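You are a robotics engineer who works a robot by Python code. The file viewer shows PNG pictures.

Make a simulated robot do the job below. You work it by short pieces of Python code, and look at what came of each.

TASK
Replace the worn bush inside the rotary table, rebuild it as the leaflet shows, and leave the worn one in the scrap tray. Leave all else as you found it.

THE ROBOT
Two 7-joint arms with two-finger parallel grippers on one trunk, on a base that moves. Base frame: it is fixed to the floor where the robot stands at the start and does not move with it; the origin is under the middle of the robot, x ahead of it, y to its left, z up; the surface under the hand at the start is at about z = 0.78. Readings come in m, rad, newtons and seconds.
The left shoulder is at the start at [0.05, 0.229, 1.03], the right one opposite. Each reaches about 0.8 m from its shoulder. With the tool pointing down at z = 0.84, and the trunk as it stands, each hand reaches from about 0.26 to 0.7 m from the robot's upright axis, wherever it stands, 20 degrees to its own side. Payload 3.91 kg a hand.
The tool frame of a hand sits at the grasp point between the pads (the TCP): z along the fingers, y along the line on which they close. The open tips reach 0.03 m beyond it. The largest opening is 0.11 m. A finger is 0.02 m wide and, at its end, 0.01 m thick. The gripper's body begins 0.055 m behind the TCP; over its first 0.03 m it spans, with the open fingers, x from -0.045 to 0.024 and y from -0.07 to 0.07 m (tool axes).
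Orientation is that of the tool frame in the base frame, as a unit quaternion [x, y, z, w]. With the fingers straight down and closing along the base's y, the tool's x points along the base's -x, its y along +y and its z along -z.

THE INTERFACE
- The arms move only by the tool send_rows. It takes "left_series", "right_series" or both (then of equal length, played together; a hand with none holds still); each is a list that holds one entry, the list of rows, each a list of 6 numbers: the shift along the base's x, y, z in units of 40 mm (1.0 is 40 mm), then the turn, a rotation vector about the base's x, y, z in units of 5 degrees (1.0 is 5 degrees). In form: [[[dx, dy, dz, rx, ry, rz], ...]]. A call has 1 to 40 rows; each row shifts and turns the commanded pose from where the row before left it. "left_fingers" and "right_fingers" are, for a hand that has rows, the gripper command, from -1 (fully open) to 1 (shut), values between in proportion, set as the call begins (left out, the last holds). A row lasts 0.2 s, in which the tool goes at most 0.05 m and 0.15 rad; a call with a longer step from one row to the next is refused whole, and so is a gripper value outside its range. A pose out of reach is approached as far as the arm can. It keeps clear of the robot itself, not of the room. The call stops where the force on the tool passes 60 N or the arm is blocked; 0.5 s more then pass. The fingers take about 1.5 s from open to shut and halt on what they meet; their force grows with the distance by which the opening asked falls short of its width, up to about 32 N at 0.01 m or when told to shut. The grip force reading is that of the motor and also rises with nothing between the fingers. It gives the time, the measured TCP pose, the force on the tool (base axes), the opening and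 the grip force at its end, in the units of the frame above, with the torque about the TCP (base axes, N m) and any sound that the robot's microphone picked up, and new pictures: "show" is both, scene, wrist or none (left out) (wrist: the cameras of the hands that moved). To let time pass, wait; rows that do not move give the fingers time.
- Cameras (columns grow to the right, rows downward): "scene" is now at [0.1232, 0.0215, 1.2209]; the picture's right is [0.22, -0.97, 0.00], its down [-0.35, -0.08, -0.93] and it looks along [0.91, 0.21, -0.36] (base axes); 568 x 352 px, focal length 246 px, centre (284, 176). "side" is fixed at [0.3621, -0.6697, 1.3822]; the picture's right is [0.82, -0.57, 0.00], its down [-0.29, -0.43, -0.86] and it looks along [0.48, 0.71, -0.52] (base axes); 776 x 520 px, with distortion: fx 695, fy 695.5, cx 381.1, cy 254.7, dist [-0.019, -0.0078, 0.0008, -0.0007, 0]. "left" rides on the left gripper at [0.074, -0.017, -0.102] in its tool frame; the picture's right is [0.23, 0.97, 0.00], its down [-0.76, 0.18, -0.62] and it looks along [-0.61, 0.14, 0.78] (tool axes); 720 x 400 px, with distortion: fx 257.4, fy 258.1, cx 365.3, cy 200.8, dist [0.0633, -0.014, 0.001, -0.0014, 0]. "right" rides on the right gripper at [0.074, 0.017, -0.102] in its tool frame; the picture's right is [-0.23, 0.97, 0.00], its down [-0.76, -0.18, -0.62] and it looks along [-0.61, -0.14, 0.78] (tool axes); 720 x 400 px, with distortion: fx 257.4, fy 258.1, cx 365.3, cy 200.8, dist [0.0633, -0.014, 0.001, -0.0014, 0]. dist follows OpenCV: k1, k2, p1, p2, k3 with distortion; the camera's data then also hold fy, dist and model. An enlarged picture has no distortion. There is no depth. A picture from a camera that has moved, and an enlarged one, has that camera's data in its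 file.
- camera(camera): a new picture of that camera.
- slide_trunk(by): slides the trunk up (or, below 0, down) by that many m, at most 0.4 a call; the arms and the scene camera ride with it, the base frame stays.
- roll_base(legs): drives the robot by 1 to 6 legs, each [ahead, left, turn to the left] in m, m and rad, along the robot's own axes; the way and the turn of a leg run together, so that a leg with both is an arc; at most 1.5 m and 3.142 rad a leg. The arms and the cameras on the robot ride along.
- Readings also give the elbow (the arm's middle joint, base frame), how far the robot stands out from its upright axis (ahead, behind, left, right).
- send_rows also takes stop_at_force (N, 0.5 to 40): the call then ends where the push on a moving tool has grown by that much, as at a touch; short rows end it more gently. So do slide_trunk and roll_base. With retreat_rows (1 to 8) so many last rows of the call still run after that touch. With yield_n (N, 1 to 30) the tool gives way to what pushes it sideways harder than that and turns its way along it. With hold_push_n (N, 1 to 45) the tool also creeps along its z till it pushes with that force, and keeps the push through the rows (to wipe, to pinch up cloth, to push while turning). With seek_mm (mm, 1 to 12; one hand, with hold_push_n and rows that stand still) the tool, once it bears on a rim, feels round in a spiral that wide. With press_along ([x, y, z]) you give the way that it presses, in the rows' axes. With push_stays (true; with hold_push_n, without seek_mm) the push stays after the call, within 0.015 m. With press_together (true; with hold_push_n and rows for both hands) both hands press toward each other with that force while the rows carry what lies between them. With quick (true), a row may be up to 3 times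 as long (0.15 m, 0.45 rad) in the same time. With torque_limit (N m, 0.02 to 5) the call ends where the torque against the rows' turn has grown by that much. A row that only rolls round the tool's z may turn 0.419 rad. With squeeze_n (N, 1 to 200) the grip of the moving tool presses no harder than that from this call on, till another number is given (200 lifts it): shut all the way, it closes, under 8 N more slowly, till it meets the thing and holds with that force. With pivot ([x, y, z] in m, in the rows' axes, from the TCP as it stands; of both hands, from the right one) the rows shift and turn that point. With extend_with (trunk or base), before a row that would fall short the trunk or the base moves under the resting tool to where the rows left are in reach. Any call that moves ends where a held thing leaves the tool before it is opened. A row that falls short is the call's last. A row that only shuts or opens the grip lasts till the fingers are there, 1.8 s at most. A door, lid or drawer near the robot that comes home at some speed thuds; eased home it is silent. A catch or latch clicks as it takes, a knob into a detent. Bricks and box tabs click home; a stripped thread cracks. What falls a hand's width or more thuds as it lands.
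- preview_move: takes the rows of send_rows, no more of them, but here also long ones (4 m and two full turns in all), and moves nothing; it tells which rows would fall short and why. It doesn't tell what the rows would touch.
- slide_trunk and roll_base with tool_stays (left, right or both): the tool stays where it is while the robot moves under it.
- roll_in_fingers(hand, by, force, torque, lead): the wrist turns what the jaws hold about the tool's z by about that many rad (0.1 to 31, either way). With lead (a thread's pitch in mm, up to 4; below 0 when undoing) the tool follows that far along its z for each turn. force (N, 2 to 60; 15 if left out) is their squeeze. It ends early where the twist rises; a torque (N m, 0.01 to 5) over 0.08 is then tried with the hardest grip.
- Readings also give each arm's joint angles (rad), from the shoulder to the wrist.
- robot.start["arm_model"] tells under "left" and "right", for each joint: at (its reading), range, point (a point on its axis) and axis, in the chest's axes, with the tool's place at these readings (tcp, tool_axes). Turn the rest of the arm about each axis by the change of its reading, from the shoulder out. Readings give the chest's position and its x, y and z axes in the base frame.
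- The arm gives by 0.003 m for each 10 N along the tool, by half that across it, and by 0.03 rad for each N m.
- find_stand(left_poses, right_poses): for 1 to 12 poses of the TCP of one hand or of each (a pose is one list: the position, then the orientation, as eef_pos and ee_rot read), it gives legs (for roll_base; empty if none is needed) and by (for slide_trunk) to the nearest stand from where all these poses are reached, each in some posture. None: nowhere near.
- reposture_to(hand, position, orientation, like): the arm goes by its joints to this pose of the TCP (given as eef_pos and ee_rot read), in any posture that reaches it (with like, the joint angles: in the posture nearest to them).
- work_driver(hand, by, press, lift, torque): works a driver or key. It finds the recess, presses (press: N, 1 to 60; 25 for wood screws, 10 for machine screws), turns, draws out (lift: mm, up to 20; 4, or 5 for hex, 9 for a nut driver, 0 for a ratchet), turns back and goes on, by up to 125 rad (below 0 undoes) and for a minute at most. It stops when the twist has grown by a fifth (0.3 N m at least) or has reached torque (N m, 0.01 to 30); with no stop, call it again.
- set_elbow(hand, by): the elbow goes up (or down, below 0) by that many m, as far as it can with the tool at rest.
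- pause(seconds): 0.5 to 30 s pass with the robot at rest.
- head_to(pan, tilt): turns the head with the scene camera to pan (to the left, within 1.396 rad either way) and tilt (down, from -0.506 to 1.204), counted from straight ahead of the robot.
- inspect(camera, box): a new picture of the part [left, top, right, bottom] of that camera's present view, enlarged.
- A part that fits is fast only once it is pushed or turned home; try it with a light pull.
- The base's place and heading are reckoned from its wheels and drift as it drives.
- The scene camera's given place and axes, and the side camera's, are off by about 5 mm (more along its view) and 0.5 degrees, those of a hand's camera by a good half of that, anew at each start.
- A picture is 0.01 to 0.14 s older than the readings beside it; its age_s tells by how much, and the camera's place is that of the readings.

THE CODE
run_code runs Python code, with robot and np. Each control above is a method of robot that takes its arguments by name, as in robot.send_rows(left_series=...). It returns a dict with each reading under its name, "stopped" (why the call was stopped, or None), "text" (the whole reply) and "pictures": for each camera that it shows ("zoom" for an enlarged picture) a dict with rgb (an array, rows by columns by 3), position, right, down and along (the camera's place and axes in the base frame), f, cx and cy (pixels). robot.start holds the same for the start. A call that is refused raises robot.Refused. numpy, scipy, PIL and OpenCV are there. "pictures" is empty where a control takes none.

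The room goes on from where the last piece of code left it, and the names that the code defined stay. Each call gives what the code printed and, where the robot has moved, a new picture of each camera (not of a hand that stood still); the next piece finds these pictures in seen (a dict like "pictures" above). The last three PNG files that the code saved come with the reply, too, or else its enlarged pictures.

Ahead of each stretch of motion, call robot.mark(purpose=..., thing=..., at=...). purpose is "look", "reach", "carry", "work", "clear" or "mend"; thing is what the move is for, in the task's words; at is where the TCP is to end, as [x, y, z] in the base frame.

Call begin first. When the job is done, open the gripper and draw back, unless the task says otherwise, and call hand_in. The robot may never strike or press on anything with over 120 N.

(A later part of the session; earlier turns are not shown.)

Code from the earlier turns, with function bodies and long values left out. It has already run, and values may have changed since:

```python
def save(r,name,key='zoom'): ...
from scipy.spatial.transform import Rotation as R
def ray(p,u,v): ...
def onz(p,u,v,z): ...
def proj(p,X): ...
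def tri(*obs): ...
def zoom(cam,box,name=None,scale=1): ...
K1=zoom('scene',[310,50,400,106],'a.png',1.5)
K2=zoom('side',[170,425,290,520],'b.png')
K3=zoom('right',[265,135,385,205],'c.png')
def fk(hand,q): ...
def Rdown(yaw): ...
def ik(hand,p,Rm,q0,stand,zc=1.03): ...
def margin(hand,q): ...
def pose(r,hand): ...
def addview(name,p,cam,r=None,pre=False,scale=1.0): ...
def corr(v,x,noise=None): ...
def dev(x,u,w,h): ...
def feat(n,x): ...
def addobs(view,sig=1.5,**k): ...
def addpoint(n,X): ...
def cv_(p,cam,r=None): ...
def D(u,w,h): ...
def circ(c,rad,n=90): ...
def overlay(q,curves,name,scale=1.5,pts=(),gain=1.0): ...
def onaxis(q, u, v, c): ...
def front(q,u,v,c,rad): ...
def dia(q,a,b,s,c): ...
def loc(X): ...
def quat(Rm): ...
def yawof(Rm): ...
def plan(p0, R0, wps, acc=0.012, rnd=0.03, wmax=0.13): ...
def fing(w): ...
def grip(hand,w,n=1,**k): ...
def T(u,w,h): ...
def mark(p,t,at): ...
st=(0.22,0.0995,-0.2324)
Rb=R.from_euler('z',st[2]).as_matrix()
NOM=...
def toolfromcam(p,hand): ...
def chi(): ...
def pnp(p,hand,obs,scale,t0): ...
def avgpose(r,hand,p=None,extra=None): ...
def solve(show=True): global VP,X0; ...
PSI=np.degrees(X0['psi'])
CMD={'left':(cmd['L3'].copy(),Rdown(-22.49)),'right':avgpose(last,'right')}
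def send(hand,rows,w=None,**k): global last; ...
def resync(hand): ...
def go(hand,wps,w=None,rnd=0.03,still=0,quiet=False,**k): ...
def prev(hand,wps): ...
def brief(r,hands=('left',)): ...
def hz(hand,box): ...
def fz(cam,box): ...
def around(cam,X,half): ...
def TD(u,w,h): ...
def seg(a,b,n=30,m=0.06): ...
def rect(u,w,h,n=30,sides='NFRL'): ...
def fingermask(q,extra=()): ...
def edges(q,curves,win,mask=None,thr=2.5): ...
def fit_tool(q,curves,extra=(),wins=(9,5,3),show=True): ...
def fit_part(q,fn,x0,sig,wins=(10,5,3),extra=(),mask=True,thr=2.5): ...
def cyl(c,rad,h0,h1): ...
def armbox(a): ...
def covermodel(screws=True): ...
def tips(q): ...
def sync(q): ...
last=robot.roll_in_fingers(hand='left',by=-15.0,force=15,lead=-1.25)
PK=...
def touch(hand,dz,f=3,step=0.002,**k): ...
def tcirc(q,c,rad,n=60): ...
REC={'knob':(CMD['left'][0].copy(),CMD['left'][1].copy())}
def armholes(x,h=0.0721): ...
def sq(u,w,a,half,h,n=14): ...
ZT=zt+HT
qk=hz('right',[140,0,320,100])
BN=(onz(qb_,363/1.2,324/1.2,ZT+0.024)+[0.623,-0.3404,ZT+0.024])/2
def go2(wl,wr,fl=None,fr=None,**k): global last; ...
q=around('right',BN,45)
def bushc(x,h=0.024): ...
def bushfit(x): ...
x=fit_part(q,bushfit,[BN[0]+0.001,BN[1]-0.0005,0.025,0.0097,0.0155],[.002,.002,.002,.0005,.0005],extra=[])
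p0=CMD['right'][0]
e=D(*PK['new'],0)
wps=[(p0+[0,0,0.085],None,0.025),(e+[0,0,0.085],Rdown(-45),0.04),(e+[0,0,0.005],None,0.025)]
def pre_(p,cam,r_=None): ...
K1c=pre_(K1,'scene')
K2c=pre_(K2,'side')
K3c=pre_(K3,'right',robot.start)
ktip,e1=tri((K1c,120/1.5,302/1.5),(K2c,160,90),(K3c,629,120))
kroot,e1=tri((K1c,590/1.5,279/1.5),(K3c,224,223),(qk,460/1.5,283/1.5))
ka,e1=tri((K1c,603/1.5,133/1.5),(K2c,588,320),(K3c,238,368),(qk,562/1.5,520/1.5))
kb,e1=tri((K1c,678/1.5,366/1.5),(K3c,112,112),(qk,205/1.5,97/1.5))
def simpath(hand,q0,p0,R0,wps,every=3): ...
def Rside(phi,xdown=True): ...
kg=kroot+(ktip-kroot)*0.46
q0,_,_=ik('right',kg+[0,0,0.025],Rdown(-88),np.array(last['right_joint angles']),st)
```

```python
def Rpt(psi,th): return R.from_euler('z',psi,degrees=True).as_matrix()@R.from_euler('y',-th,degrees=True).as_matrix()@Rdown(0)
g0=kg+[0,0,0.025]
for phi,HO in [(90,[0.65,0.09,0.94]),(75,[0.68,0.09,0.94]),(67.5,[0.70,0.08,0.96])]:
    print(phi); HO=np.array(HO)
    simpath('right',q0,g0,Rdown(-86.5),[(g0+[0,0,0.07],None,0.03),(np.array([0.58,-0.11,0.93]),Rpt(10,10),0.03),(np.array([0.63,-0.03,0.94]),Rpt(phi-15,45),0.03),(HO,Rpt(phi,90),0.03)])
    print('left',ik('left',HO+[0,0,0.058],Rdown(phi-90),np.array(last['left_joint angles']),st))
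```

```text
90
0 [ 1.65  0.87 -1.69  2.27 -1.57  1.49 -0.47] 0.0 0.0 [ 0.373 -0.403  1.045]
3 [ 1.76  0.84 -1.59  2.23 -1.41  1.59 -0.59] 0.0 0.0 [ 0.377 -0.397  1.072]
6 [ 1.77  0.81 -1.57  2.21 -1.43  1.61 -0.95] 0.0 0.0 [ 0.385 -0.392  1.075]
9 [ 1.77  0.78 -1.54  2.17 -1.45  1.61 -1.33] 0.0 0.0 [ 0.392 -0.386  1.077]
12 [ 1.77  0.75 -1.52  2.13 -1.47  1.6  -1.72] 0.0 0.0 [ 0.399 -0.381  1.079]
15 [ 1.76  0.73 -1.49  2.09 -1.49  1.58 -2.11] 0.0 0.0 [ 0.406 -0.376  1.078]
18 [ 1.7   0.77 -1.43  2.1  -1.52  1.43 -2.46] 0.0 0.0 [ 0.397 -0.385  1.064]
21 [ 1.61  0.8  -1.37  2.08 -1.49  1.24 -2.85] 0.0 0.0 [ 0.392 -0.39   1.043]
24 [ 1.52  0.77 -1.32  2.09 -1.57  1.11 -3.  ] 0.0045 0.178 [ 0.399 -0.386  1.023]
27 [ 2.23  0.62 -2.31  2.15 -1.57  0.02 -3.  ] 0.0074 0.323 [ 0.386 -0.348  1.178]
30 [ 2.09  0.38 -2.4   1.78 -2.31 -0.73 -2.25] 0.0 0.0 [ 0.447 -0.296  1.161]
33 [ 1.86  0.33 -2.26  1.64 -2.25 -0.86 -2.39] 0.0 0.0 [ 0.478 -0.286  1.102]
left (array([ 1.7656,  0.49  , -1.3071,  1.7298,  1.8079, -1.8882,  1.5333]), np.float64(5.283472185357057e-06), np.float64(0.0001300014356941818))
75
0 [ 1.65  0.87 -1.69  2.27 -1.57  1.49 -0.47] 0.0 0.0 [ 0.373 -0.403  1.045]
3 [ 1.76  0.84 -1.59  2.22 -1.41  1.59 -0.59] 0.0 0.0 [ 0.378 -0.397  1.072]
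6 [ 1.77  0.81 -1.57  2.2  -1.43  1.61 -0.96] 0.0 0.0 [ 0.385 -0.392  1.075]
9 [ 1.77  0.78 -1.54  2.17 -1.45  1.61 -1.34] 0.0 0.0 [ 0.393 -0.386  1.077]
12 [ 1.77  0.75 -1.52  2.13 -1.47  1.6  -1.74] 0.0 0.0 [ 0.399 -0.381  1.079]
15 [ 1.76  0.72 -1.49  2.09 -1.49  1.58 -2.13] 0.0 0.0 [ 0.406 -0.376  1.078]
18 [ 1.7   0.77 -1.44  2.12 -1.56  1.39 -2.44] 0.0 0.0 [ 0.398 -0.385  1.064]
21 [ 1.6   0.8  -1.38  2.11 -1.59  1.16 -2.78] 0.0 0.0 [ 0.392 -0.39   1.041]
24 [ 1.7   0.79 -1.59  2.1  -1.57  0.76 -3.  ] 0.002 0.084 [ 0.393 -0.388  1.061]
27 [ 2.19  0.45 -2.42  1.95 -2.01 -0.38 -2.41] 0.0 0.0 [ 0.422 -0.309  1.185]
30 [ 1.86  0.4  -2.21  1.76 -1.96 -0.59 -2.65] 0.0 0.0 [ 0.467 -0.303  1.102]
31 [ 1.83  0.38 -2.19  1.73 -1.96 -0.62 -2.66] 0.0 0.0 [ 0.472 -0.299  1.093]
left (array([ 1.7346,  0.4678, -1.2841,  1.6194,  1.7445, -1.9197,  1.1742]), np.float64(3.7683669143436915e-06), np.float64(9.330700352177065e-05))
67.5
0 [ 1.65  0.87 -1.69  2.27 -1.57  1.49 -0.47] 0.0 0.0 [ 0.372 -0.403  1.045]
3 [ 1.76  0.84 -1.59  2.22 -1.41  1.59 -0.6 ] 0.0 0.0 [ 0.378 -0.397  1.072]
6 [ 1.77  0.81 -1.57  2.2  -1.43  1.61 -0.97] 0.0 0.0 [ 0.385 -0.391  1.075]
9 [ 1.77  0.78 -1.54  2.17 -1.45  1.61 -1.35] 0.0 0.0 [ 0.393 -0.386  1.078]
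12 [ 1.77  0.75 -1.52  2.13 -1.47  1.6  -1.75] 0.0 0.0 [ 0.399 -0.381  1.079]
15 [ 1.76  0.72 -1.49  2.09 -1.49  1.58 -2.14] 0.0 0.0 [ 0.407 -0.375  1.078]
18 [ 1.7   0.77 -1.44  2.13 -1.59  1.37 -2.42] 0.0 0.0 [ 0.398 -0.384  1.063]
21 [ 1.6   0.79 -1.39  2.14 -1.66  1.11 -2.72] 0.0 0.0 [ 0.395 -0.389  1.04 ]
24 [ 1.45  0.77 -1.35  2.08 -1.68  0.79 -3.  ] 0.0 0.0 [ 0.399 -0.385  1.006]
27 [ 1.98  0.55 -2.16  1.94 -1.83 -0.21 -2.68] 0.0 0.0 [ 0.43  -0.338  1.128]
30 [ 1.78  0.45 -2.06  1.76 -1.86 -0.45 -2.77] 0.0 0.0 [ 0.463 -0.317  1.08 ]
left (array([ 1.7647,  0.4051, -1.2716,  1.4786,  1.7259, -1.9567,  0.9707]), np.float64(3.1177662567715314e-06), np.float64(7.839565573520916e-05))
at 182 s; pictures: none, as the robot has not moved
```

```python
FL=np.diag([-1.,-1,1])
PHI,THT=77,50
RHO=Rpt(PHI,THT)@FL; HO=np.array([0.66,0.03,0.95])
RLHO=np.array([np.cross(RHO[:,2],-RHO[:,0]),RHO[:,2],-RHO[:,0]]).T; print(RHO,RLHO,np.linalg.det(RLHO))
pr=CMD['right'][0]
qq=simpath('right',last['right_joint angles'],pr,CMD['right'][1],[(pr+[0,0,0.09],None,0.03),(np.array([0.60,0.0,0.91]),Rdown(-155),0.03),(kg+[0,0,0.09],Rdown(-266.5),0.03),(g0,None,0.02)],every=6)
qq=simpath('right',qq,g0,Rdown(93.5),[(g0+[0,0,0.07],None,0.03),(np.array([0.59,-0.10,0.93]),Rpt(0,10)@FL,0.03),(HO,RHO,0.03)],every=4)
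pl=CMD['left'][0]; LHO=HO+RHO[:,2]*0.024+RHO[:,0]*0.058
simpath('left',last['left_joint angles'],pl,CMD['left'][1],[(LHO+RHO[:,0]*0.09,RLHO,0.03),(LHO,None,0.02)])
```

```text
[[ 0.1446  0.9744  0.1723]
 [ 0.6263 -0.225   0.7464]
 [ 0.766   0.     -0.6428]] [[-0.9744  0.1723 -0.1446]
 [ 0.225   0.7464 -0.6263]
 [ 0.     -0.6428 -0.766 ]] 0.9999999999999997
0 [ 1.6  -0.28 -1.65  1.02 -1.5   1.51 -1.3 ] 0.0 0.0 [ 0.524 -0.099  1.037]
6 [ 1.74 -0.14 -1.56  1.21 -1.41  1.62 -0.82] 0.0 0.0 [ 0.522 -0.142  1.082]
12 [ 1.78  0.1  -1.59  1.54 -1.36  1.58  0.03] 0.0 0.0 [ 0.509 -0.215  1.094]
18 [ 1.83  0.32 -1.64  1.8  -1.32  1.53  0.83] 0.0 0.0 [ 0.481 -0.278  1.107]
24 [ 1.89  0.53 -1.72  2.01 -1.31  1.47  1.59] 0.0 0.0 [ 0.442 -0.331  1.115]
30 [ 1.95  0.74 -1.81  2.19 -1.33  1.43  2.31] 0.0 0.0 [ 0.391 -0.376  1.116]
36 [ 1.87  0.83 -1.94  2.27 -1.51  1.33  2.67] 0.0 0.0 [ 0.374 -0.395  1.089]
37 [ 1.85  0.83 -1.96  2.27 -1.54  1.31  2.68] 0.0 0.0 [ 0.377 -0.395  1.085]
0 [ 1.88  0.83 -1.94  2.27 -1.5   1.33  2.67] 0.0 0.0 [ 0.374 -0.396  1.09 ]
4 [ 1.99  0.8  -1.82  2.21 -1.34  1.45  2.41] 0.0 0.0 [ 0.375 -0.387  1.118]
8 [ 1.98  0.74 -1.78  2.15 -1.37  1.47  1.93] 0.0 0.0 [ 0.389 -0.376  1.122]
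12 [ 1.96  0.68 -1.73  2.08 -1.4   1.47  1.42] 0.0 0.0 [ 0.404 -0.364  1.124]
16 [ 1.91  0.67 -1.66  2.05 -1.46  1.35  0.97] 0.0 0.0 [ 0.409 -0.363  1.114]
20 [ 1.8   0.69 -1.58  2.03 -1.49  1.11  0.52] 0.0 0.0 [ 0.412 -0.369  1.086]
24 [ 1.63  0.64 -1.46  1.9  -1.35  0.94 -0.09] 0.0 0.0 [ 0.429 -0.36   1.046]
27 [ 1.52  0.57 -1.37  1.78 -1.23  0.94 -0.46] 0.0 0.0 [ 0.445 -0.345  1.02 ]
0 [ 1.62  1.1  -1.23  1.58  1.63 -1.95  0.35] 0.0 0.0 [0.536 0.535 1.045]
3 [ 1.62  1.03 -1.16  1.62  1.85 -1.88  0.59] 0.0 0.0 [0.55  0.52  1.047]
6 [ 1.61  0.95 -1.1   1.67  2.02 -1.72  0.81] 0.0 0.0 [0.566 0.502 1.046]
9 [ 1.57  0.89 -1.06  1.73  2.09 -1.51  0.97] 0.0 0.0 [0.578 0.486 1.039]
12 [ 1.51  0.83 -1.11  1.8   2.   -1.39  1.03] 0.0 0.0 [0.588 0.47  1.025]
14 [ 1.47  0.8  -1.14  1.83  1.95 -1.33  1.05] 0.0 0.0 [0.592 0.462 1.016]
at 182 s; pictures: none, as the robot has not moved
```

```python
REC['new']=CMD['right'][0].copy()
kd=(ktip-kroot); kd[2]=0; kd/=np.linalg.norm(kd); kg=kroot+kd*0.049; kg[2]=0.7935
mark('clear','new bush',pr+[0,0,0.09])
grip('right',0.036)
mark('reach','hex key',kg+[0,0,0.0235])
wps=[(pr+[0,0,0.09],None,0.03),(np.array([0.60,0.0,0.91]),Rdown(-155),0.03),(kg+[0,0,0.10],Rdown(-266.5),0.03),(kg+[0,0,0.06],None,0.02)]
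prev('right',wps)
go('right',wps,rnd=0.04); print(last['right_joint angles'],last['right_elbow'])
q=hz('right',[220,20,560,260]); overlay(q,[seg(kroot,ktip,5,0)],'a.png',1.8,[kg,ka,kb])
```

```text
t=183.0 right p=[0.6878 0.1525 0.818 ] tips=[-0.1166 -0.1655  0.0041] meas-cmd=[-0.  0. -0.] yaw=-44.8 z=[ 0.0016 -0.0013 -1.    ] F=[0.1, -1.0, -0.1] T=[-0.05, -0.01, 0.04] w=0.0358 g=0.1 stop=None
  >> right_mean force: [-0.27, -0.1, 0.41]
37 every row is in reach
t=190.9 right p=[ 0.511  -0.1355  0.8535] tips=[-0.1697 -0.4993  0.0396] meas-cmd=[ 1.3  0.8 -0. ] yaw=93.1 z=[-0.004 -0.002 -1.   ] F=[-0.5, 0.3, -0.4] T=[0.01, -0.02, 0.0] w=0.0358 g=0.1 stop=None
[1.922, 0.836, -1.899, 2.262, -1.428, 1.377, 2.656] [0.3702, -0.393, 1.1019]
at 191 s; pictures: scene, right, side, a.png
```

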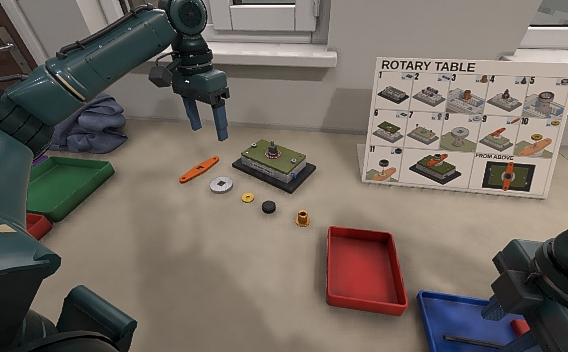

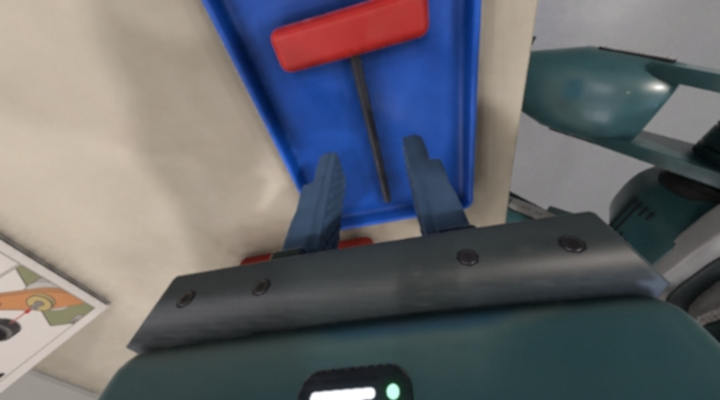

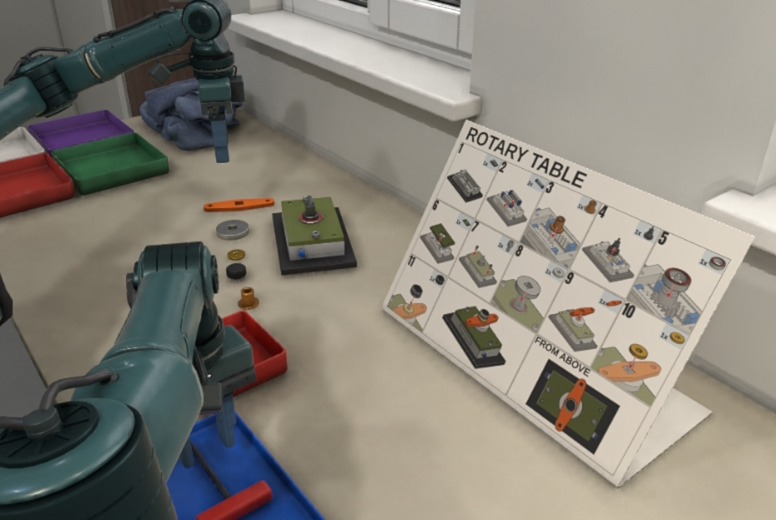

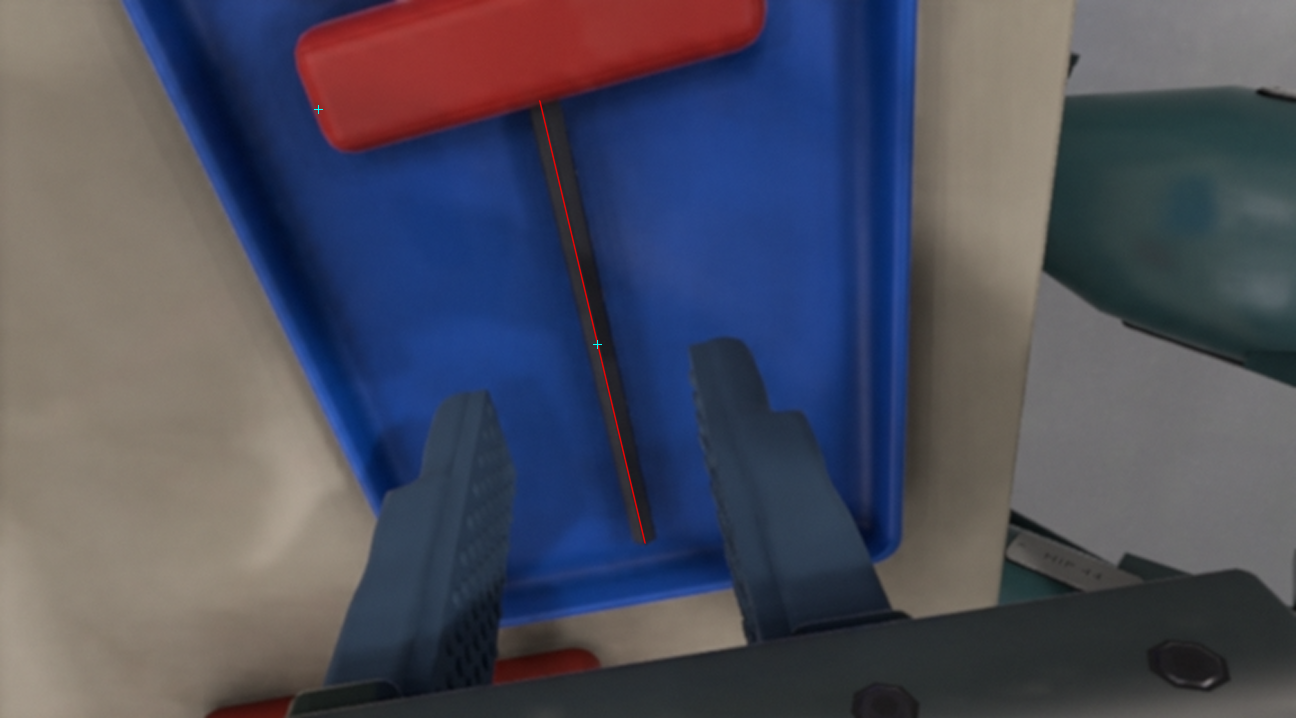

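```python
a=onz(q,547/1.8,103/1.8,0.7935); b=onz(q,642/1.8,540/1.8,0.7935); kd=(b-a)/np.linalg.norm(b-a); kyaw=np.degrees(np.arctan2(kd[1],kd[0])); print(a,b,kyaw)
sync(q); kg=a+kd*0.049
go('right',[(kg+[0,0,0.0235],Rdown(kyaw+0.3),0.012)],stop_at_force=4)
grip('right',0.0,3,squeeze_n=200)
REC['key']=(CMD['right'][0].copy(),CMD['right'][1].copy())
q=hz('right',[220,0,560,260]); overlay(q,[],'a.png',1.5)
```

```text
[ 0.5112 -0.184   0.7935] [ 0.5067 -0.0791  0.7935] 92.43147891815075
t=192.7 right p=[ 0.5108 -0.1342  0.8163] tips=[-0.1704 -0.4982  0.0024] meas-cmd=[ 1.2  1.4 -0.7] yaw=92.8 z=[-0.0042 -0.0017 -1.    ] F=[0.5, -0.1, 0.5] T=[-0.02, 0.0, -0.02] w=0.0358 g=0.1 stop=None
t=194.1 right p=[ 0.5107 -0.1341  0.8163] tips=[-0.1705 -0.4982  0.0024] meas-cmd=[ 1.2  1.4 -0.7] yaw=92.8 z=[-0.0043 -0.0017 -1.    ] F=[0.0, 0.0, 0.6] T=[-0.02, 0.0, 0.01] w=0.0049 g=32.6 stop=None
  >> right_mean force: [-0.04, 0.0, 0.16]
at 194 s; pictures: scene, right, side, a.png
```

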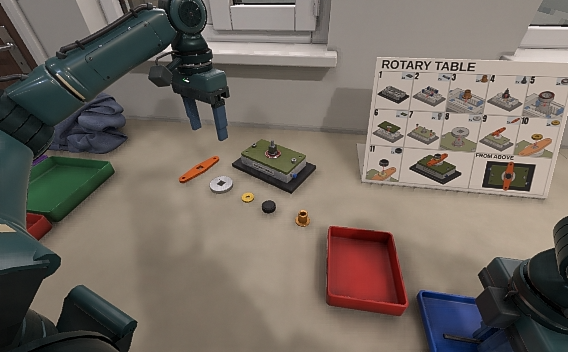

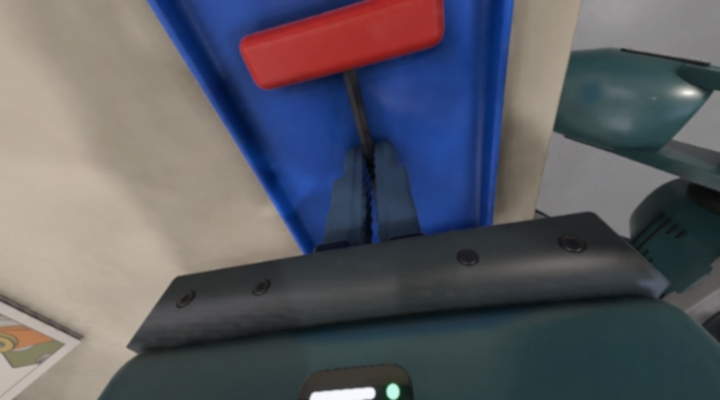

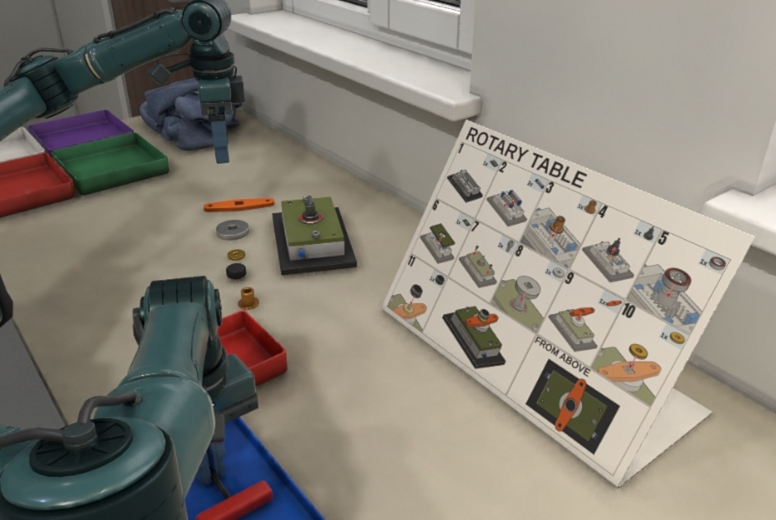

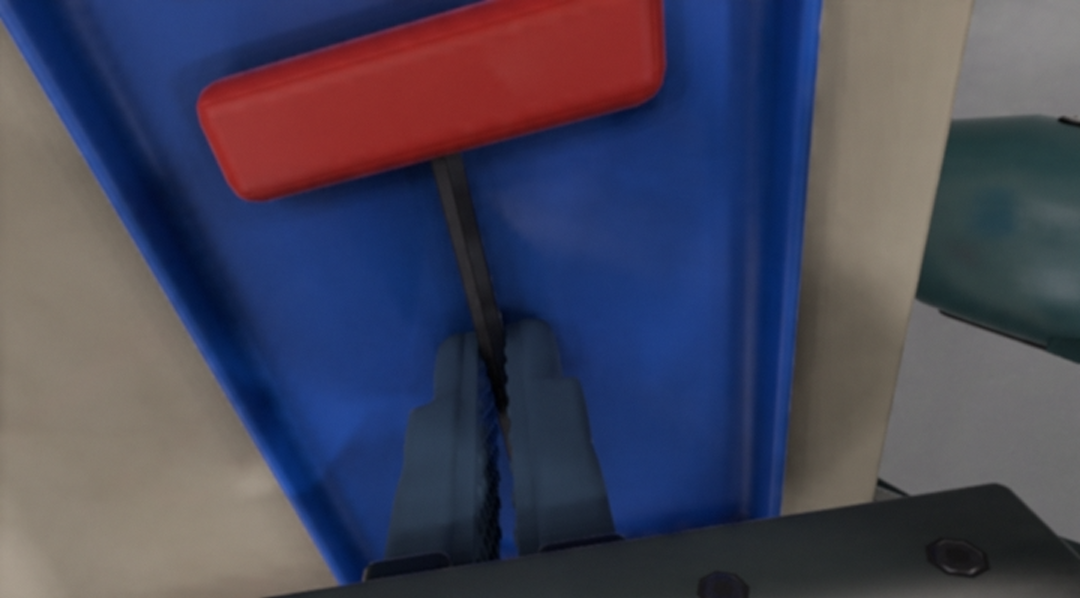

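```python
g0=CMD['right'][0]
wr=[(g0+[0,0,0.07],None,0.02),(np.array([0.59,-0.10,0.93]),Rpt(0,10)@FL,0.03),(HO,RHO,0.03)]
wl=[(LHO+RHO[:,0]*0.09,RLHO,0.016)]
prev('right',wr); prev('left',wl)
mark('carry','hex key, to the other hand',HO)
go2(wl,wr,fl=0.048); print(last['right_joint angles'],last['left_joint angles'])
ql=hz('left',[220,20,540,220]); qr=hz('right',[220,0,560,260])
def keymodel(c,Rk,hl=0.040,ht=0.0095,L=0.1145):
    # Rk: x along the handle, y across it, z toward the tip; c: the handle's middle
    V=lambda *a: c+Rk@np.array(a)
    return [np.array([V(-hl,-ht,z),V(hl,-ht,z),V(hl,ht,z),V(-hl,ht,z),V(-hl,-ht,z)]) for z in(-ht,ht)]+[np.array([V(0,0,ht),V(0,0,L)])]
tp,tR=qr['tool']; kc=tp+tR@np.array([0.0583,0,0.0228]); Rk=np.array([np.cross(tR[:,2],-tR[:,0]),tR[:,2],-tR[:,0]]).T
overlay(ql,keymodel(kc,Rk),'a.png',1.5); overlay(qr,keymodel(kc,Rk),'b.png',1.5)
qs=around('scene',kc+Rk[:,2]*0.04,60); overlay(qs,keymodel(kc,Rk),'c.png',1.8)
```

```text
29 every row is in reach
17 every row is in reach
t=200.4 left p=[0.6852 0.1392 1.0469] tips=[-0.1107 -0.1978  0.24  ] meas-cmd=[ 0.2 -1.5 -1. ] yaw=-12.9 z=[-0.1428 -0.6263 -0.7664] F=[0.3, 0.1, -0.3] T=[-0.02, -0.03, 0.0] w=0.0482 g=0.0 stop=None
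t=200.4 right p=[0.6596 0.0305 0.9503] tips=[-0.0996 -0.2662  0.1472] meas-cmd=[-0.6  0.3  0.3] yaw=-103.2 z=[ 0.1756  0.7478 -0.6402] F=[0.3, -0.8, -0.1] T=[-0.01, 0.01, -0.02] w=0.0049 g=32.1 stop=None
[1.52, 0.572, -1.372, 1.787, -1.23, 0.934, -0.449] [1.616, 0.883, -1.096, 1.728, 2.107, -1.497, 0.981]
at 200 s; pictures: scene, right, left, side, a.png, b.png, c.png
```

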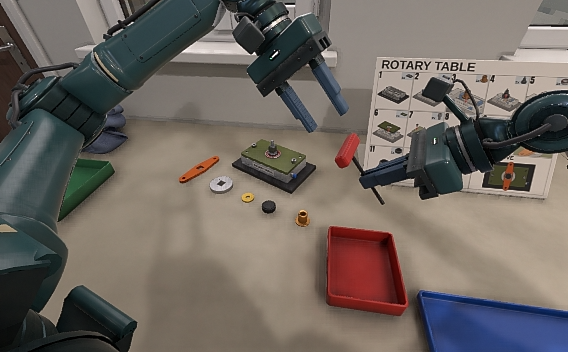

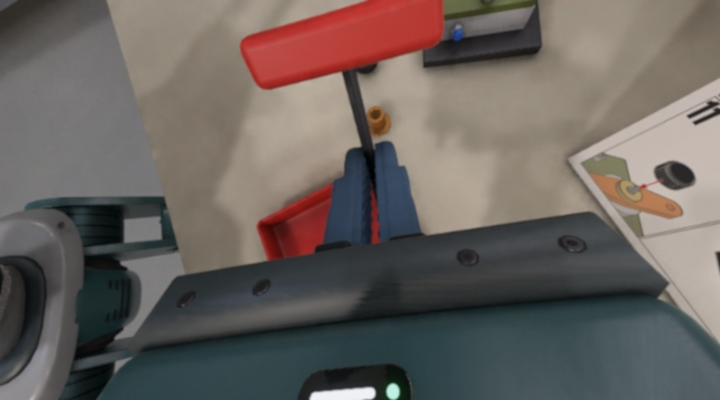

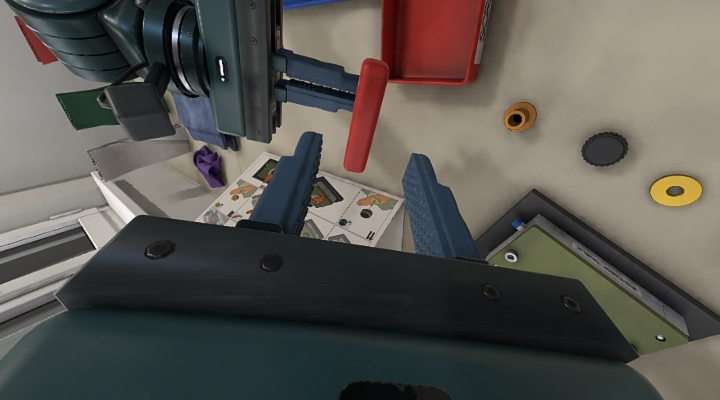

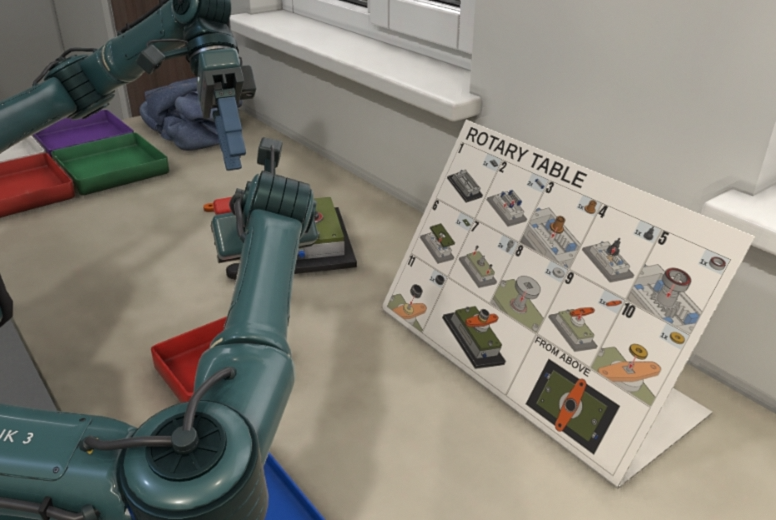

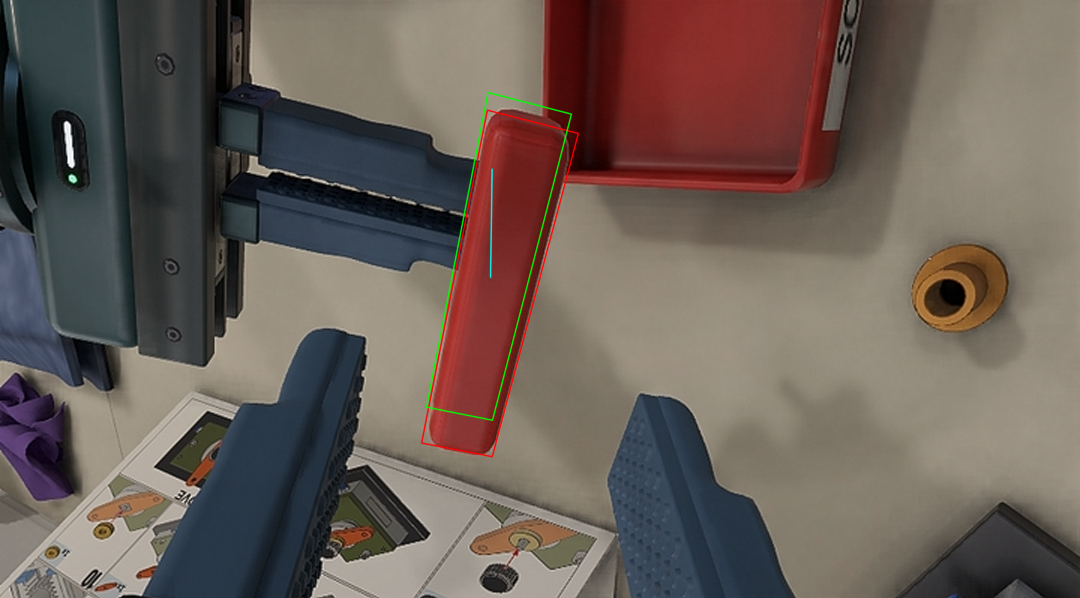

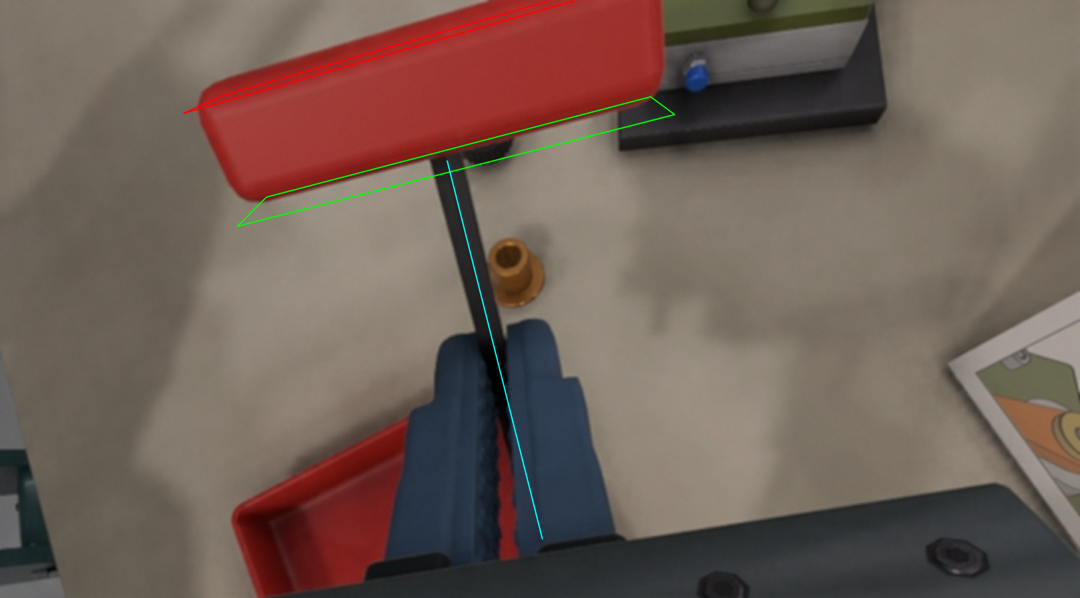

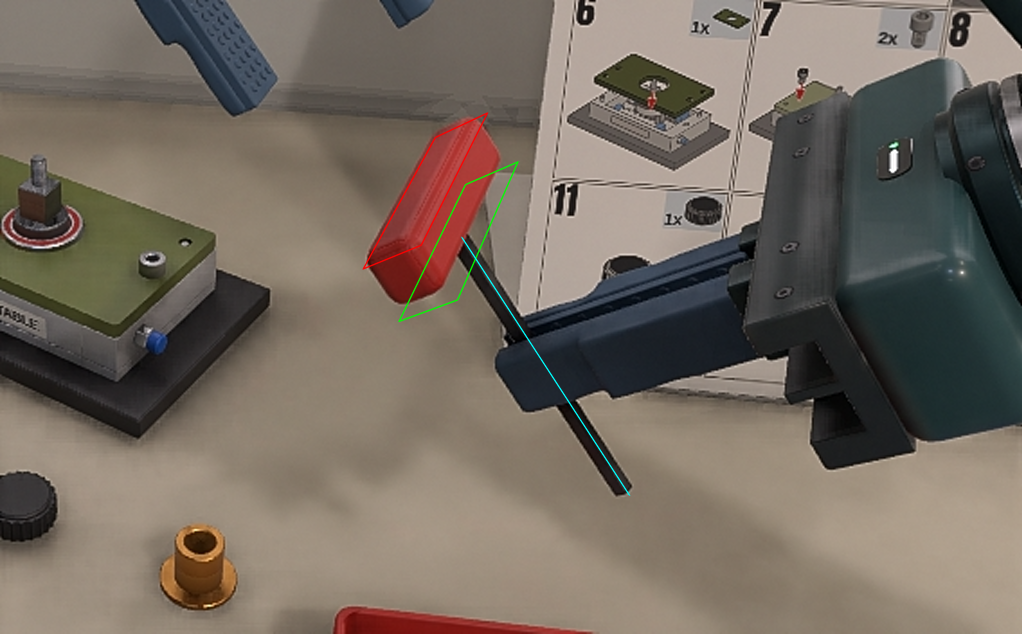

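```python
sync(ql)
RL=R.from_matrix([Rk,RLHO]).mean().as_matrix()
tgt=kc-Rk[:,2]*0.003
prev('left',[(tgt,RL,0.015)])
mark('reach','handle of the hex key',tgt)
go('left',[(tgt,RL,0.016)])
ql=hz('left',[240,40,520,260]); tp,tR=ql['tool']
print('key in left tool',tR.T@(kc-tp))
overlay(ql,keymodel(tp+tR@[0,0,0.003],tR,ht=0.009),'a.png',1.8)
qs=around('scene',kc+Rk[:,2]*0.03,60); overlay(qs,keymodel(kc,Rk),'c.png',1.8)
```

```text
7 every row is in reach
t=202.1 left p=[0.6727 0.0853 0.9841] tips=[-0.1016 -0.2523  0.1772] meas-cmd=[ 0.1 -0.2  1.4] yaw=-12.9 z=[-0.1439 -0.6265 -0.766 ] F=[-0.3, 0.3, 0.0] T=[-0.03, -0.04, 0.01] w=0.0482 g=0.1 stop=None
key in left tool [0.     0.0007 0.0036]
at 202 s; pictures: scene, left, side, a.png, c.png
```

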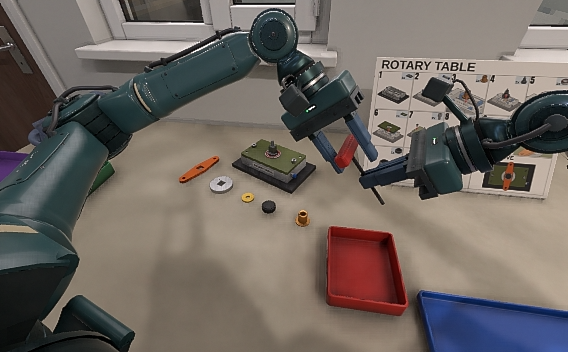

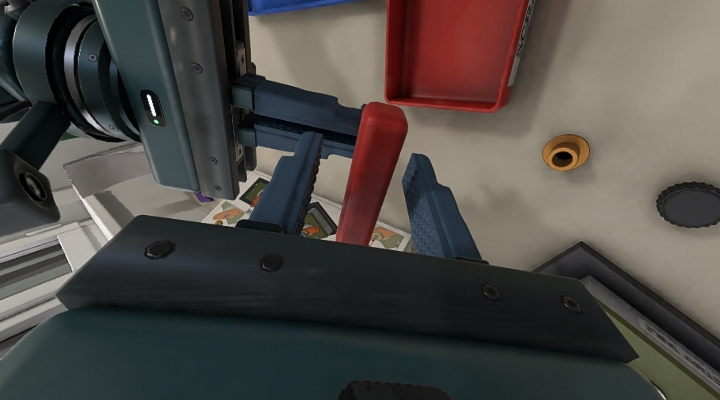

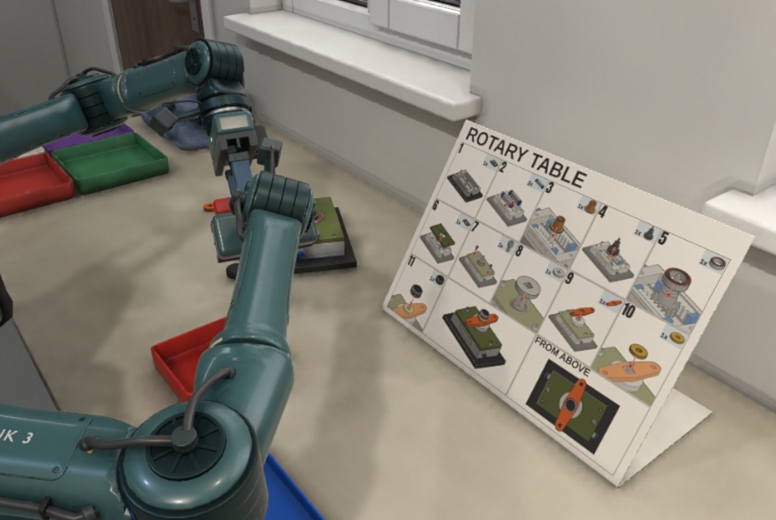

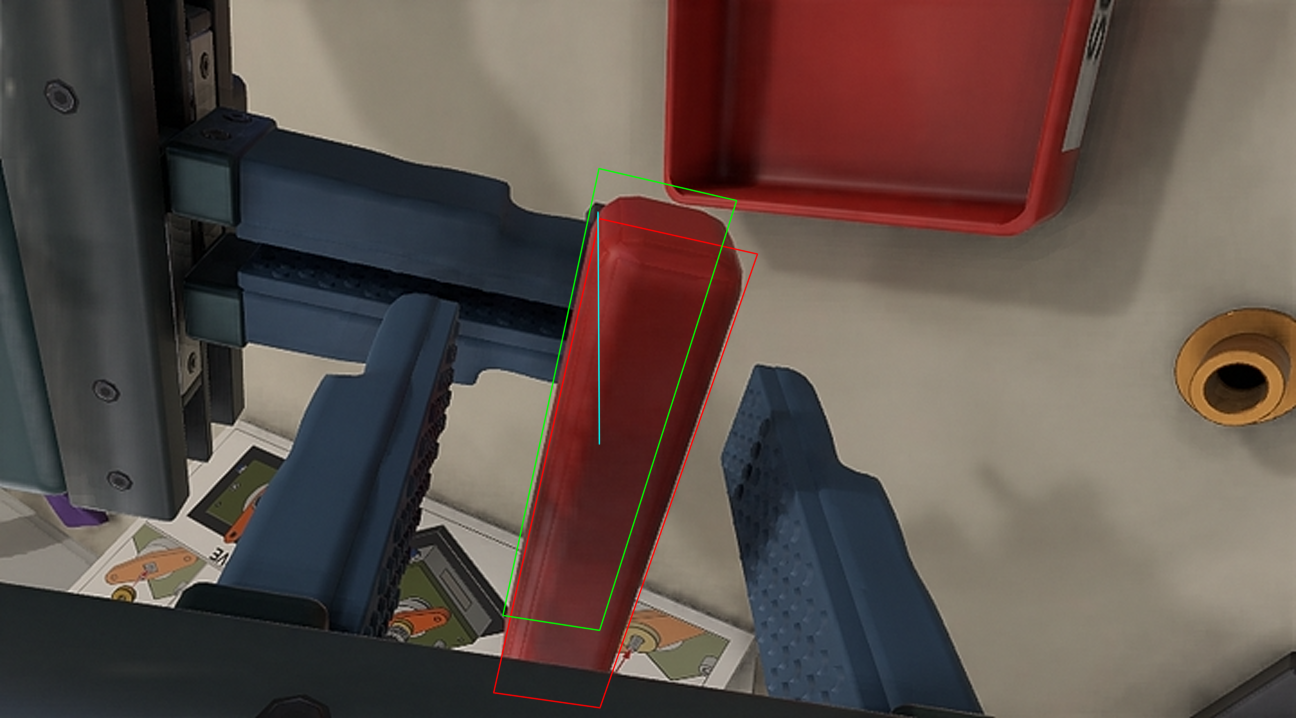

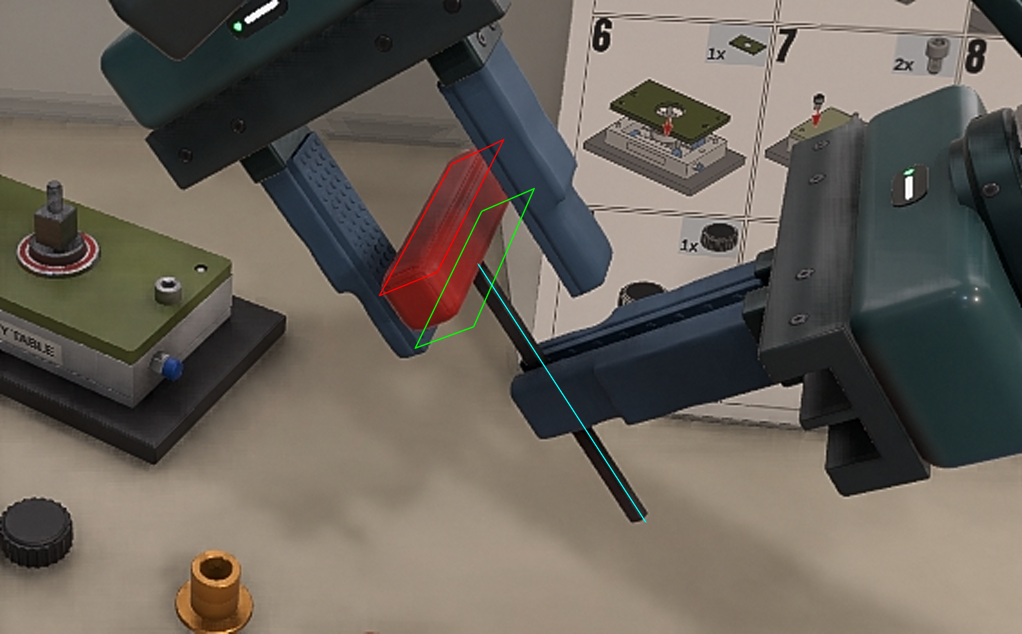

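```python
grip('left',0.0,3,squeeze_n=200); brief(last,('right',))
REC['ho_l']=(CMD['left'][0].copy(),CMD['left'][1].copy()); REC['ho_r']=(CMD['right'][0].copy(),CMD['right'][1].copy())
if 0.014<last['left_width']<0.021 and last['left_gripper_force']>25:
    mark('clear','hex key',CMD['right'][0]-RHO[:,2]*0.06)
    grip('right',0.03)
qr=hz('right',[220,0,560,260]); overlay(qr,[],'b.png',1.5); REC['ho_rimg']=qr
ql=hz('left',[300,70,460,200]); tp,tR=ql['tool']; overlay(ql,keymodel(tp+tR@[0,0,0.003],tR,ht=0.009),'a.png',1.5)
```

```text
t=203.2 left p=[0.6728 0.0854 0.984 ] tips=[-0.1016 -0.2522  0.1771] meas-cmd=[ 0.2 -0.1  1.3] yaw=-13.0 z=[-0.1441 -0.6256 -0.7667] F=[-0.7, 0.1, -1.3] T=[0.03, -0.02, 0.04] w=0.0171 g=31.9 stop=None
  >> left_mean force: [0.32, 0.21, 0.02]
t=203.2 right p=[0.6596 0.0304 0.9501] tips=[-0.0996 -0.2663  0.147 ] meas-cmd=[-0.5  0.3  0.1] yaw=-103.3 z=[ 0.1754  0.747  -0.6413] F=[0.5, 0.4, 0.0] T=[-0.02, 0.0, -0.02] w=0.0049 g=32.4 stop=None
  >> right_mean force: [-0.07, -0.17, -0.46]
t=204.0 right p=[0.6597 0.0305 0.9502] tips=[-0.0995 -0.2662  0.147 ] meas-cmd=[-0.4  0.3  0.2] yaw=-103.3 z=[ 0.1754  0.747  -0.6412] F=[0.1, -0.6, 0.2] T=[0.0, 0.0, 0.0] w=0.0299 g=0.1 stop=None
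  >> right_mean force: [0.1, -0.04, -0.24]
at 204 s; pictures: scene, right, left, side, b.png, a.png
```

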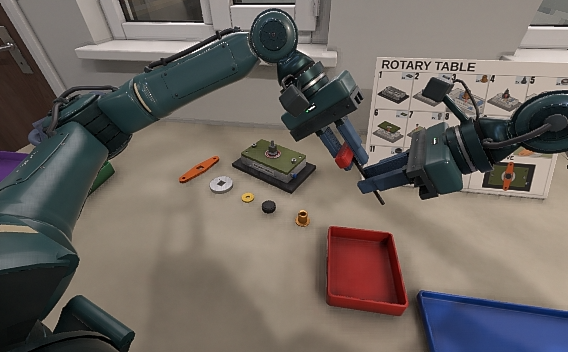

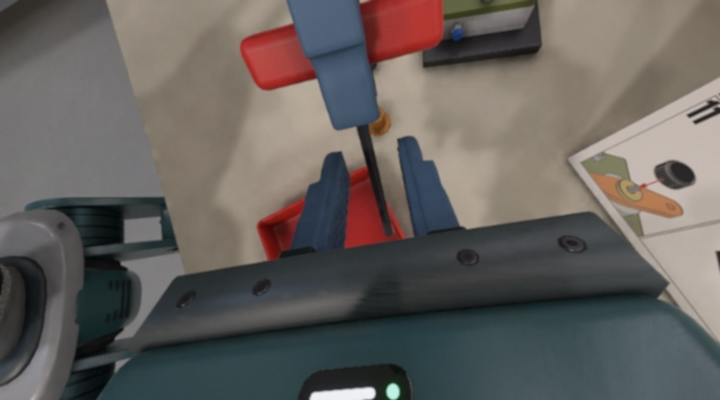

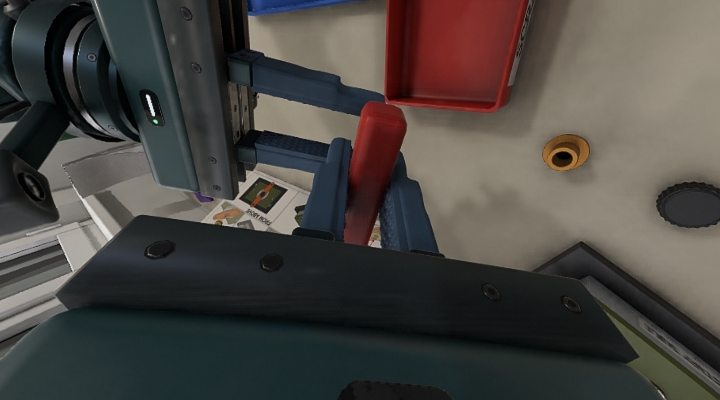

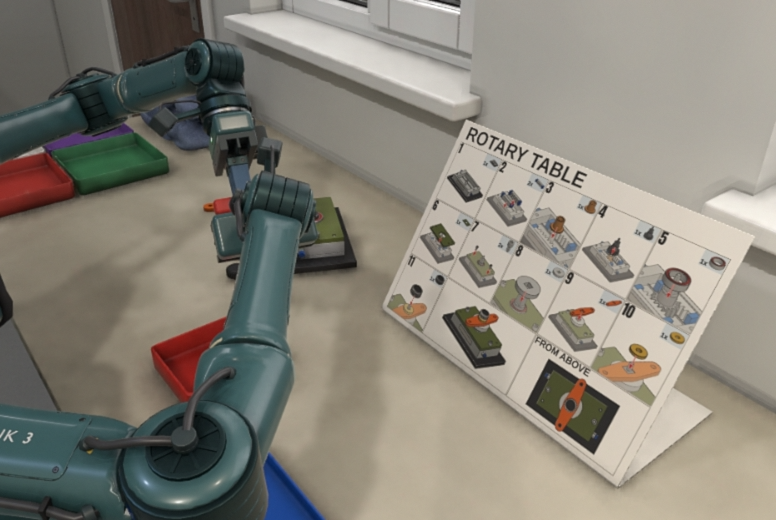

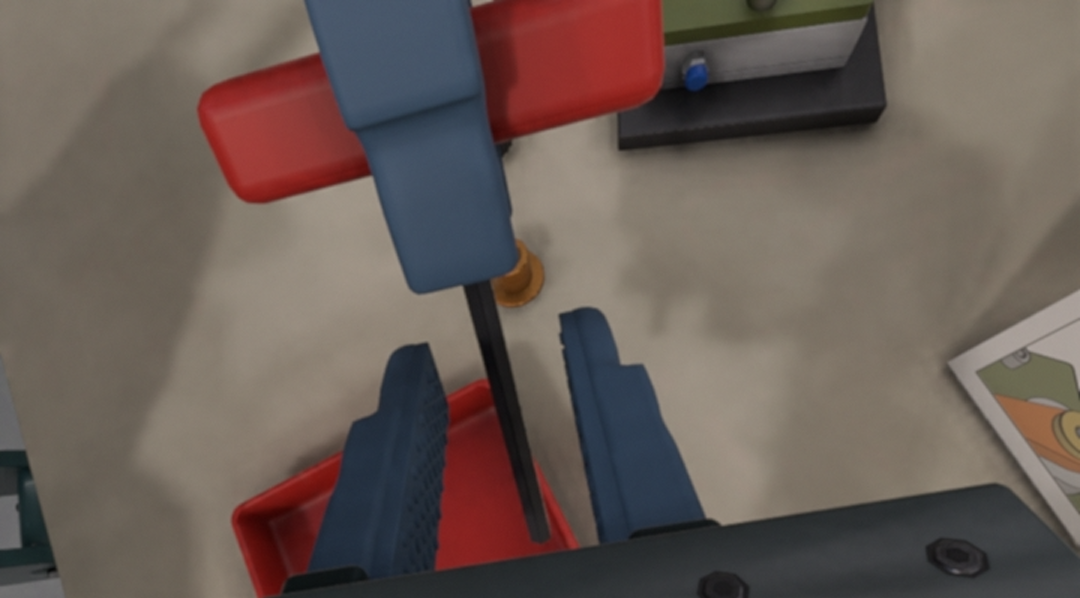

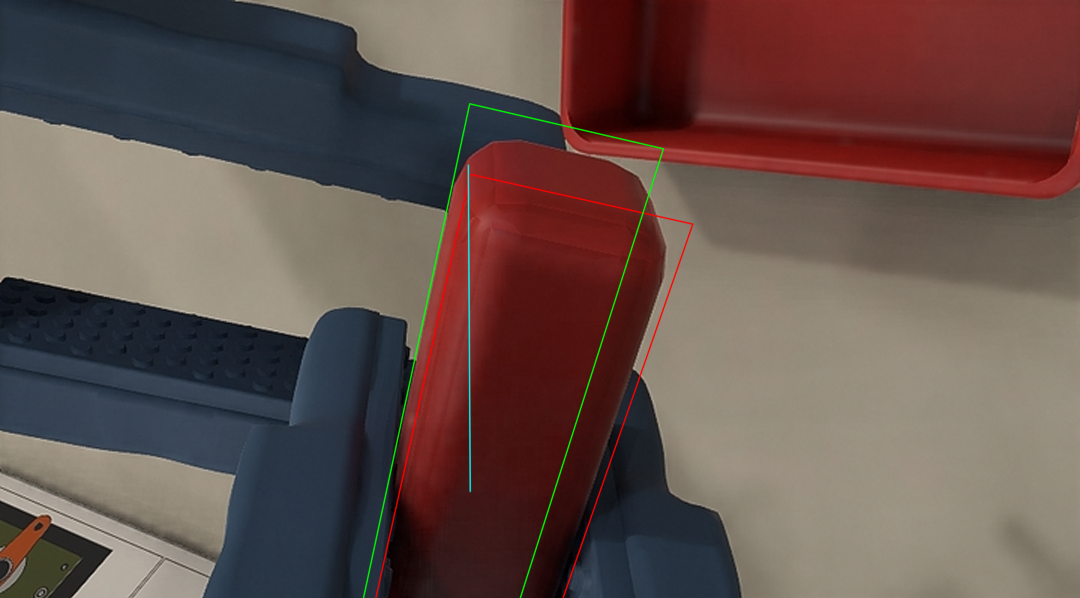

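```python
KL=0.1175
pr=CMD['right'][0]
RW=np.array([0.53,-0.085,0.93])
mark('clear','hex key',RW)
go('right',[(pr-RHO[:,2]*0.05,None,0.02),(RW,None,0.035)])
sR=feat('screwR',X0); sL=feat('screwL',X0)
mark('carry','hex key to the near screw',sR+[0,0,KL+0.008])
last=robot.slide_trunk(by=0.08); print(last['chest position'])
for h in CMD: CMD[h]=(CMD[h][0]+[0,0,0.08],CMD[h][1])
brief(last,('left','right'))
wps=[(sR+[0,0,KL+0.05],Rdown(PSI),0.035),(sR+[0,0,KL+0.010],None,0.015)]
prev('left',wps)
go('left',wps); print(last['left_joint angles'],last['left_elbow'])
tp,tR=avgpose(last,'left',None,CMD['left'][0]); kt=tp+tR[:,2]*KL
s1=around('side',sR+[0,0,0.008],18); overlay(s1,[seg(tp,kt,3,0),circ(sR,0.0064)],'a.png',1.3,[kt])
s2=around('scene',sR+[0,0,0.008],14); overlay(s2,[seg(tp,kt,3,0),circ(sR,0.0064)],'b.png',1.8,[kt])
q=hz('left',[270,10,510,150]); overlay(q,[circ(sR,0.0064)],'c.png',1.5,[kt])
```

```text
t=206.2 right p=[ 0.5288 -0.0853  0.9299] tips=[-0.176  -0.4233  0.1268] meas-cmd=[-1.  -0.8 -0.1] yaw=-103.5 z=[ 0.1803  0.748  -0.6387] F=[0.0, 0.4, -0.3] T=[-0.01, 0.02, 0.04] w=0.0299 g=0.2 stop=None
[0.2209, 0.0993, 1.1091]
t=207.7 left p=[0.6741 0.0856 1.0631] tips=[-0.1004 -0.2515  0.2562] meas-cmd=[1.3 0.5 0.4] yaw=-12.9 z=[-0.1439 -0.6252 -0.7671] F=[0.5, -0.1, -0.8] T=[-0.04, -0.02, 0.0] w=0.0171 g=32.0 stop=None
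t=207.7 right p=[ 0.5294 -0.0855  1.0096] tips=[-0.1753 -0.4233  0.2065] meas-cmd=[-0.3 -0.7 -0.4] yaw=-103.4 z=[ 0.1781  0.7471 -0.6404] F=[-0.3, -0.8, 0.0] T=[0.01, -0.01, 0.01] w=0.0299 g=0.1 stop=None
11 every row is in reach
t=210.4 left p=[0.8333 0.1992 0.9663] tips=[-0.0001 -0.0666  0.1523] meas-cmd=[-0.1 -1.1  1.8] yaw=-22.5 z=[-0.0021  0.0005 -1.    ] F=[0.0, 0.1, -0.6] T=[-0.01, -0.02, -0.01] w=0.0171 g=32.2 stop=None
[1.6, 0.604, -1.464, 1.201, 1.548, -1.696, 0.436] [0.6199, 0.4047, 1.1184]
at 210 s; pictures: scene, right, left, side, a.png, b.png, c.png
```

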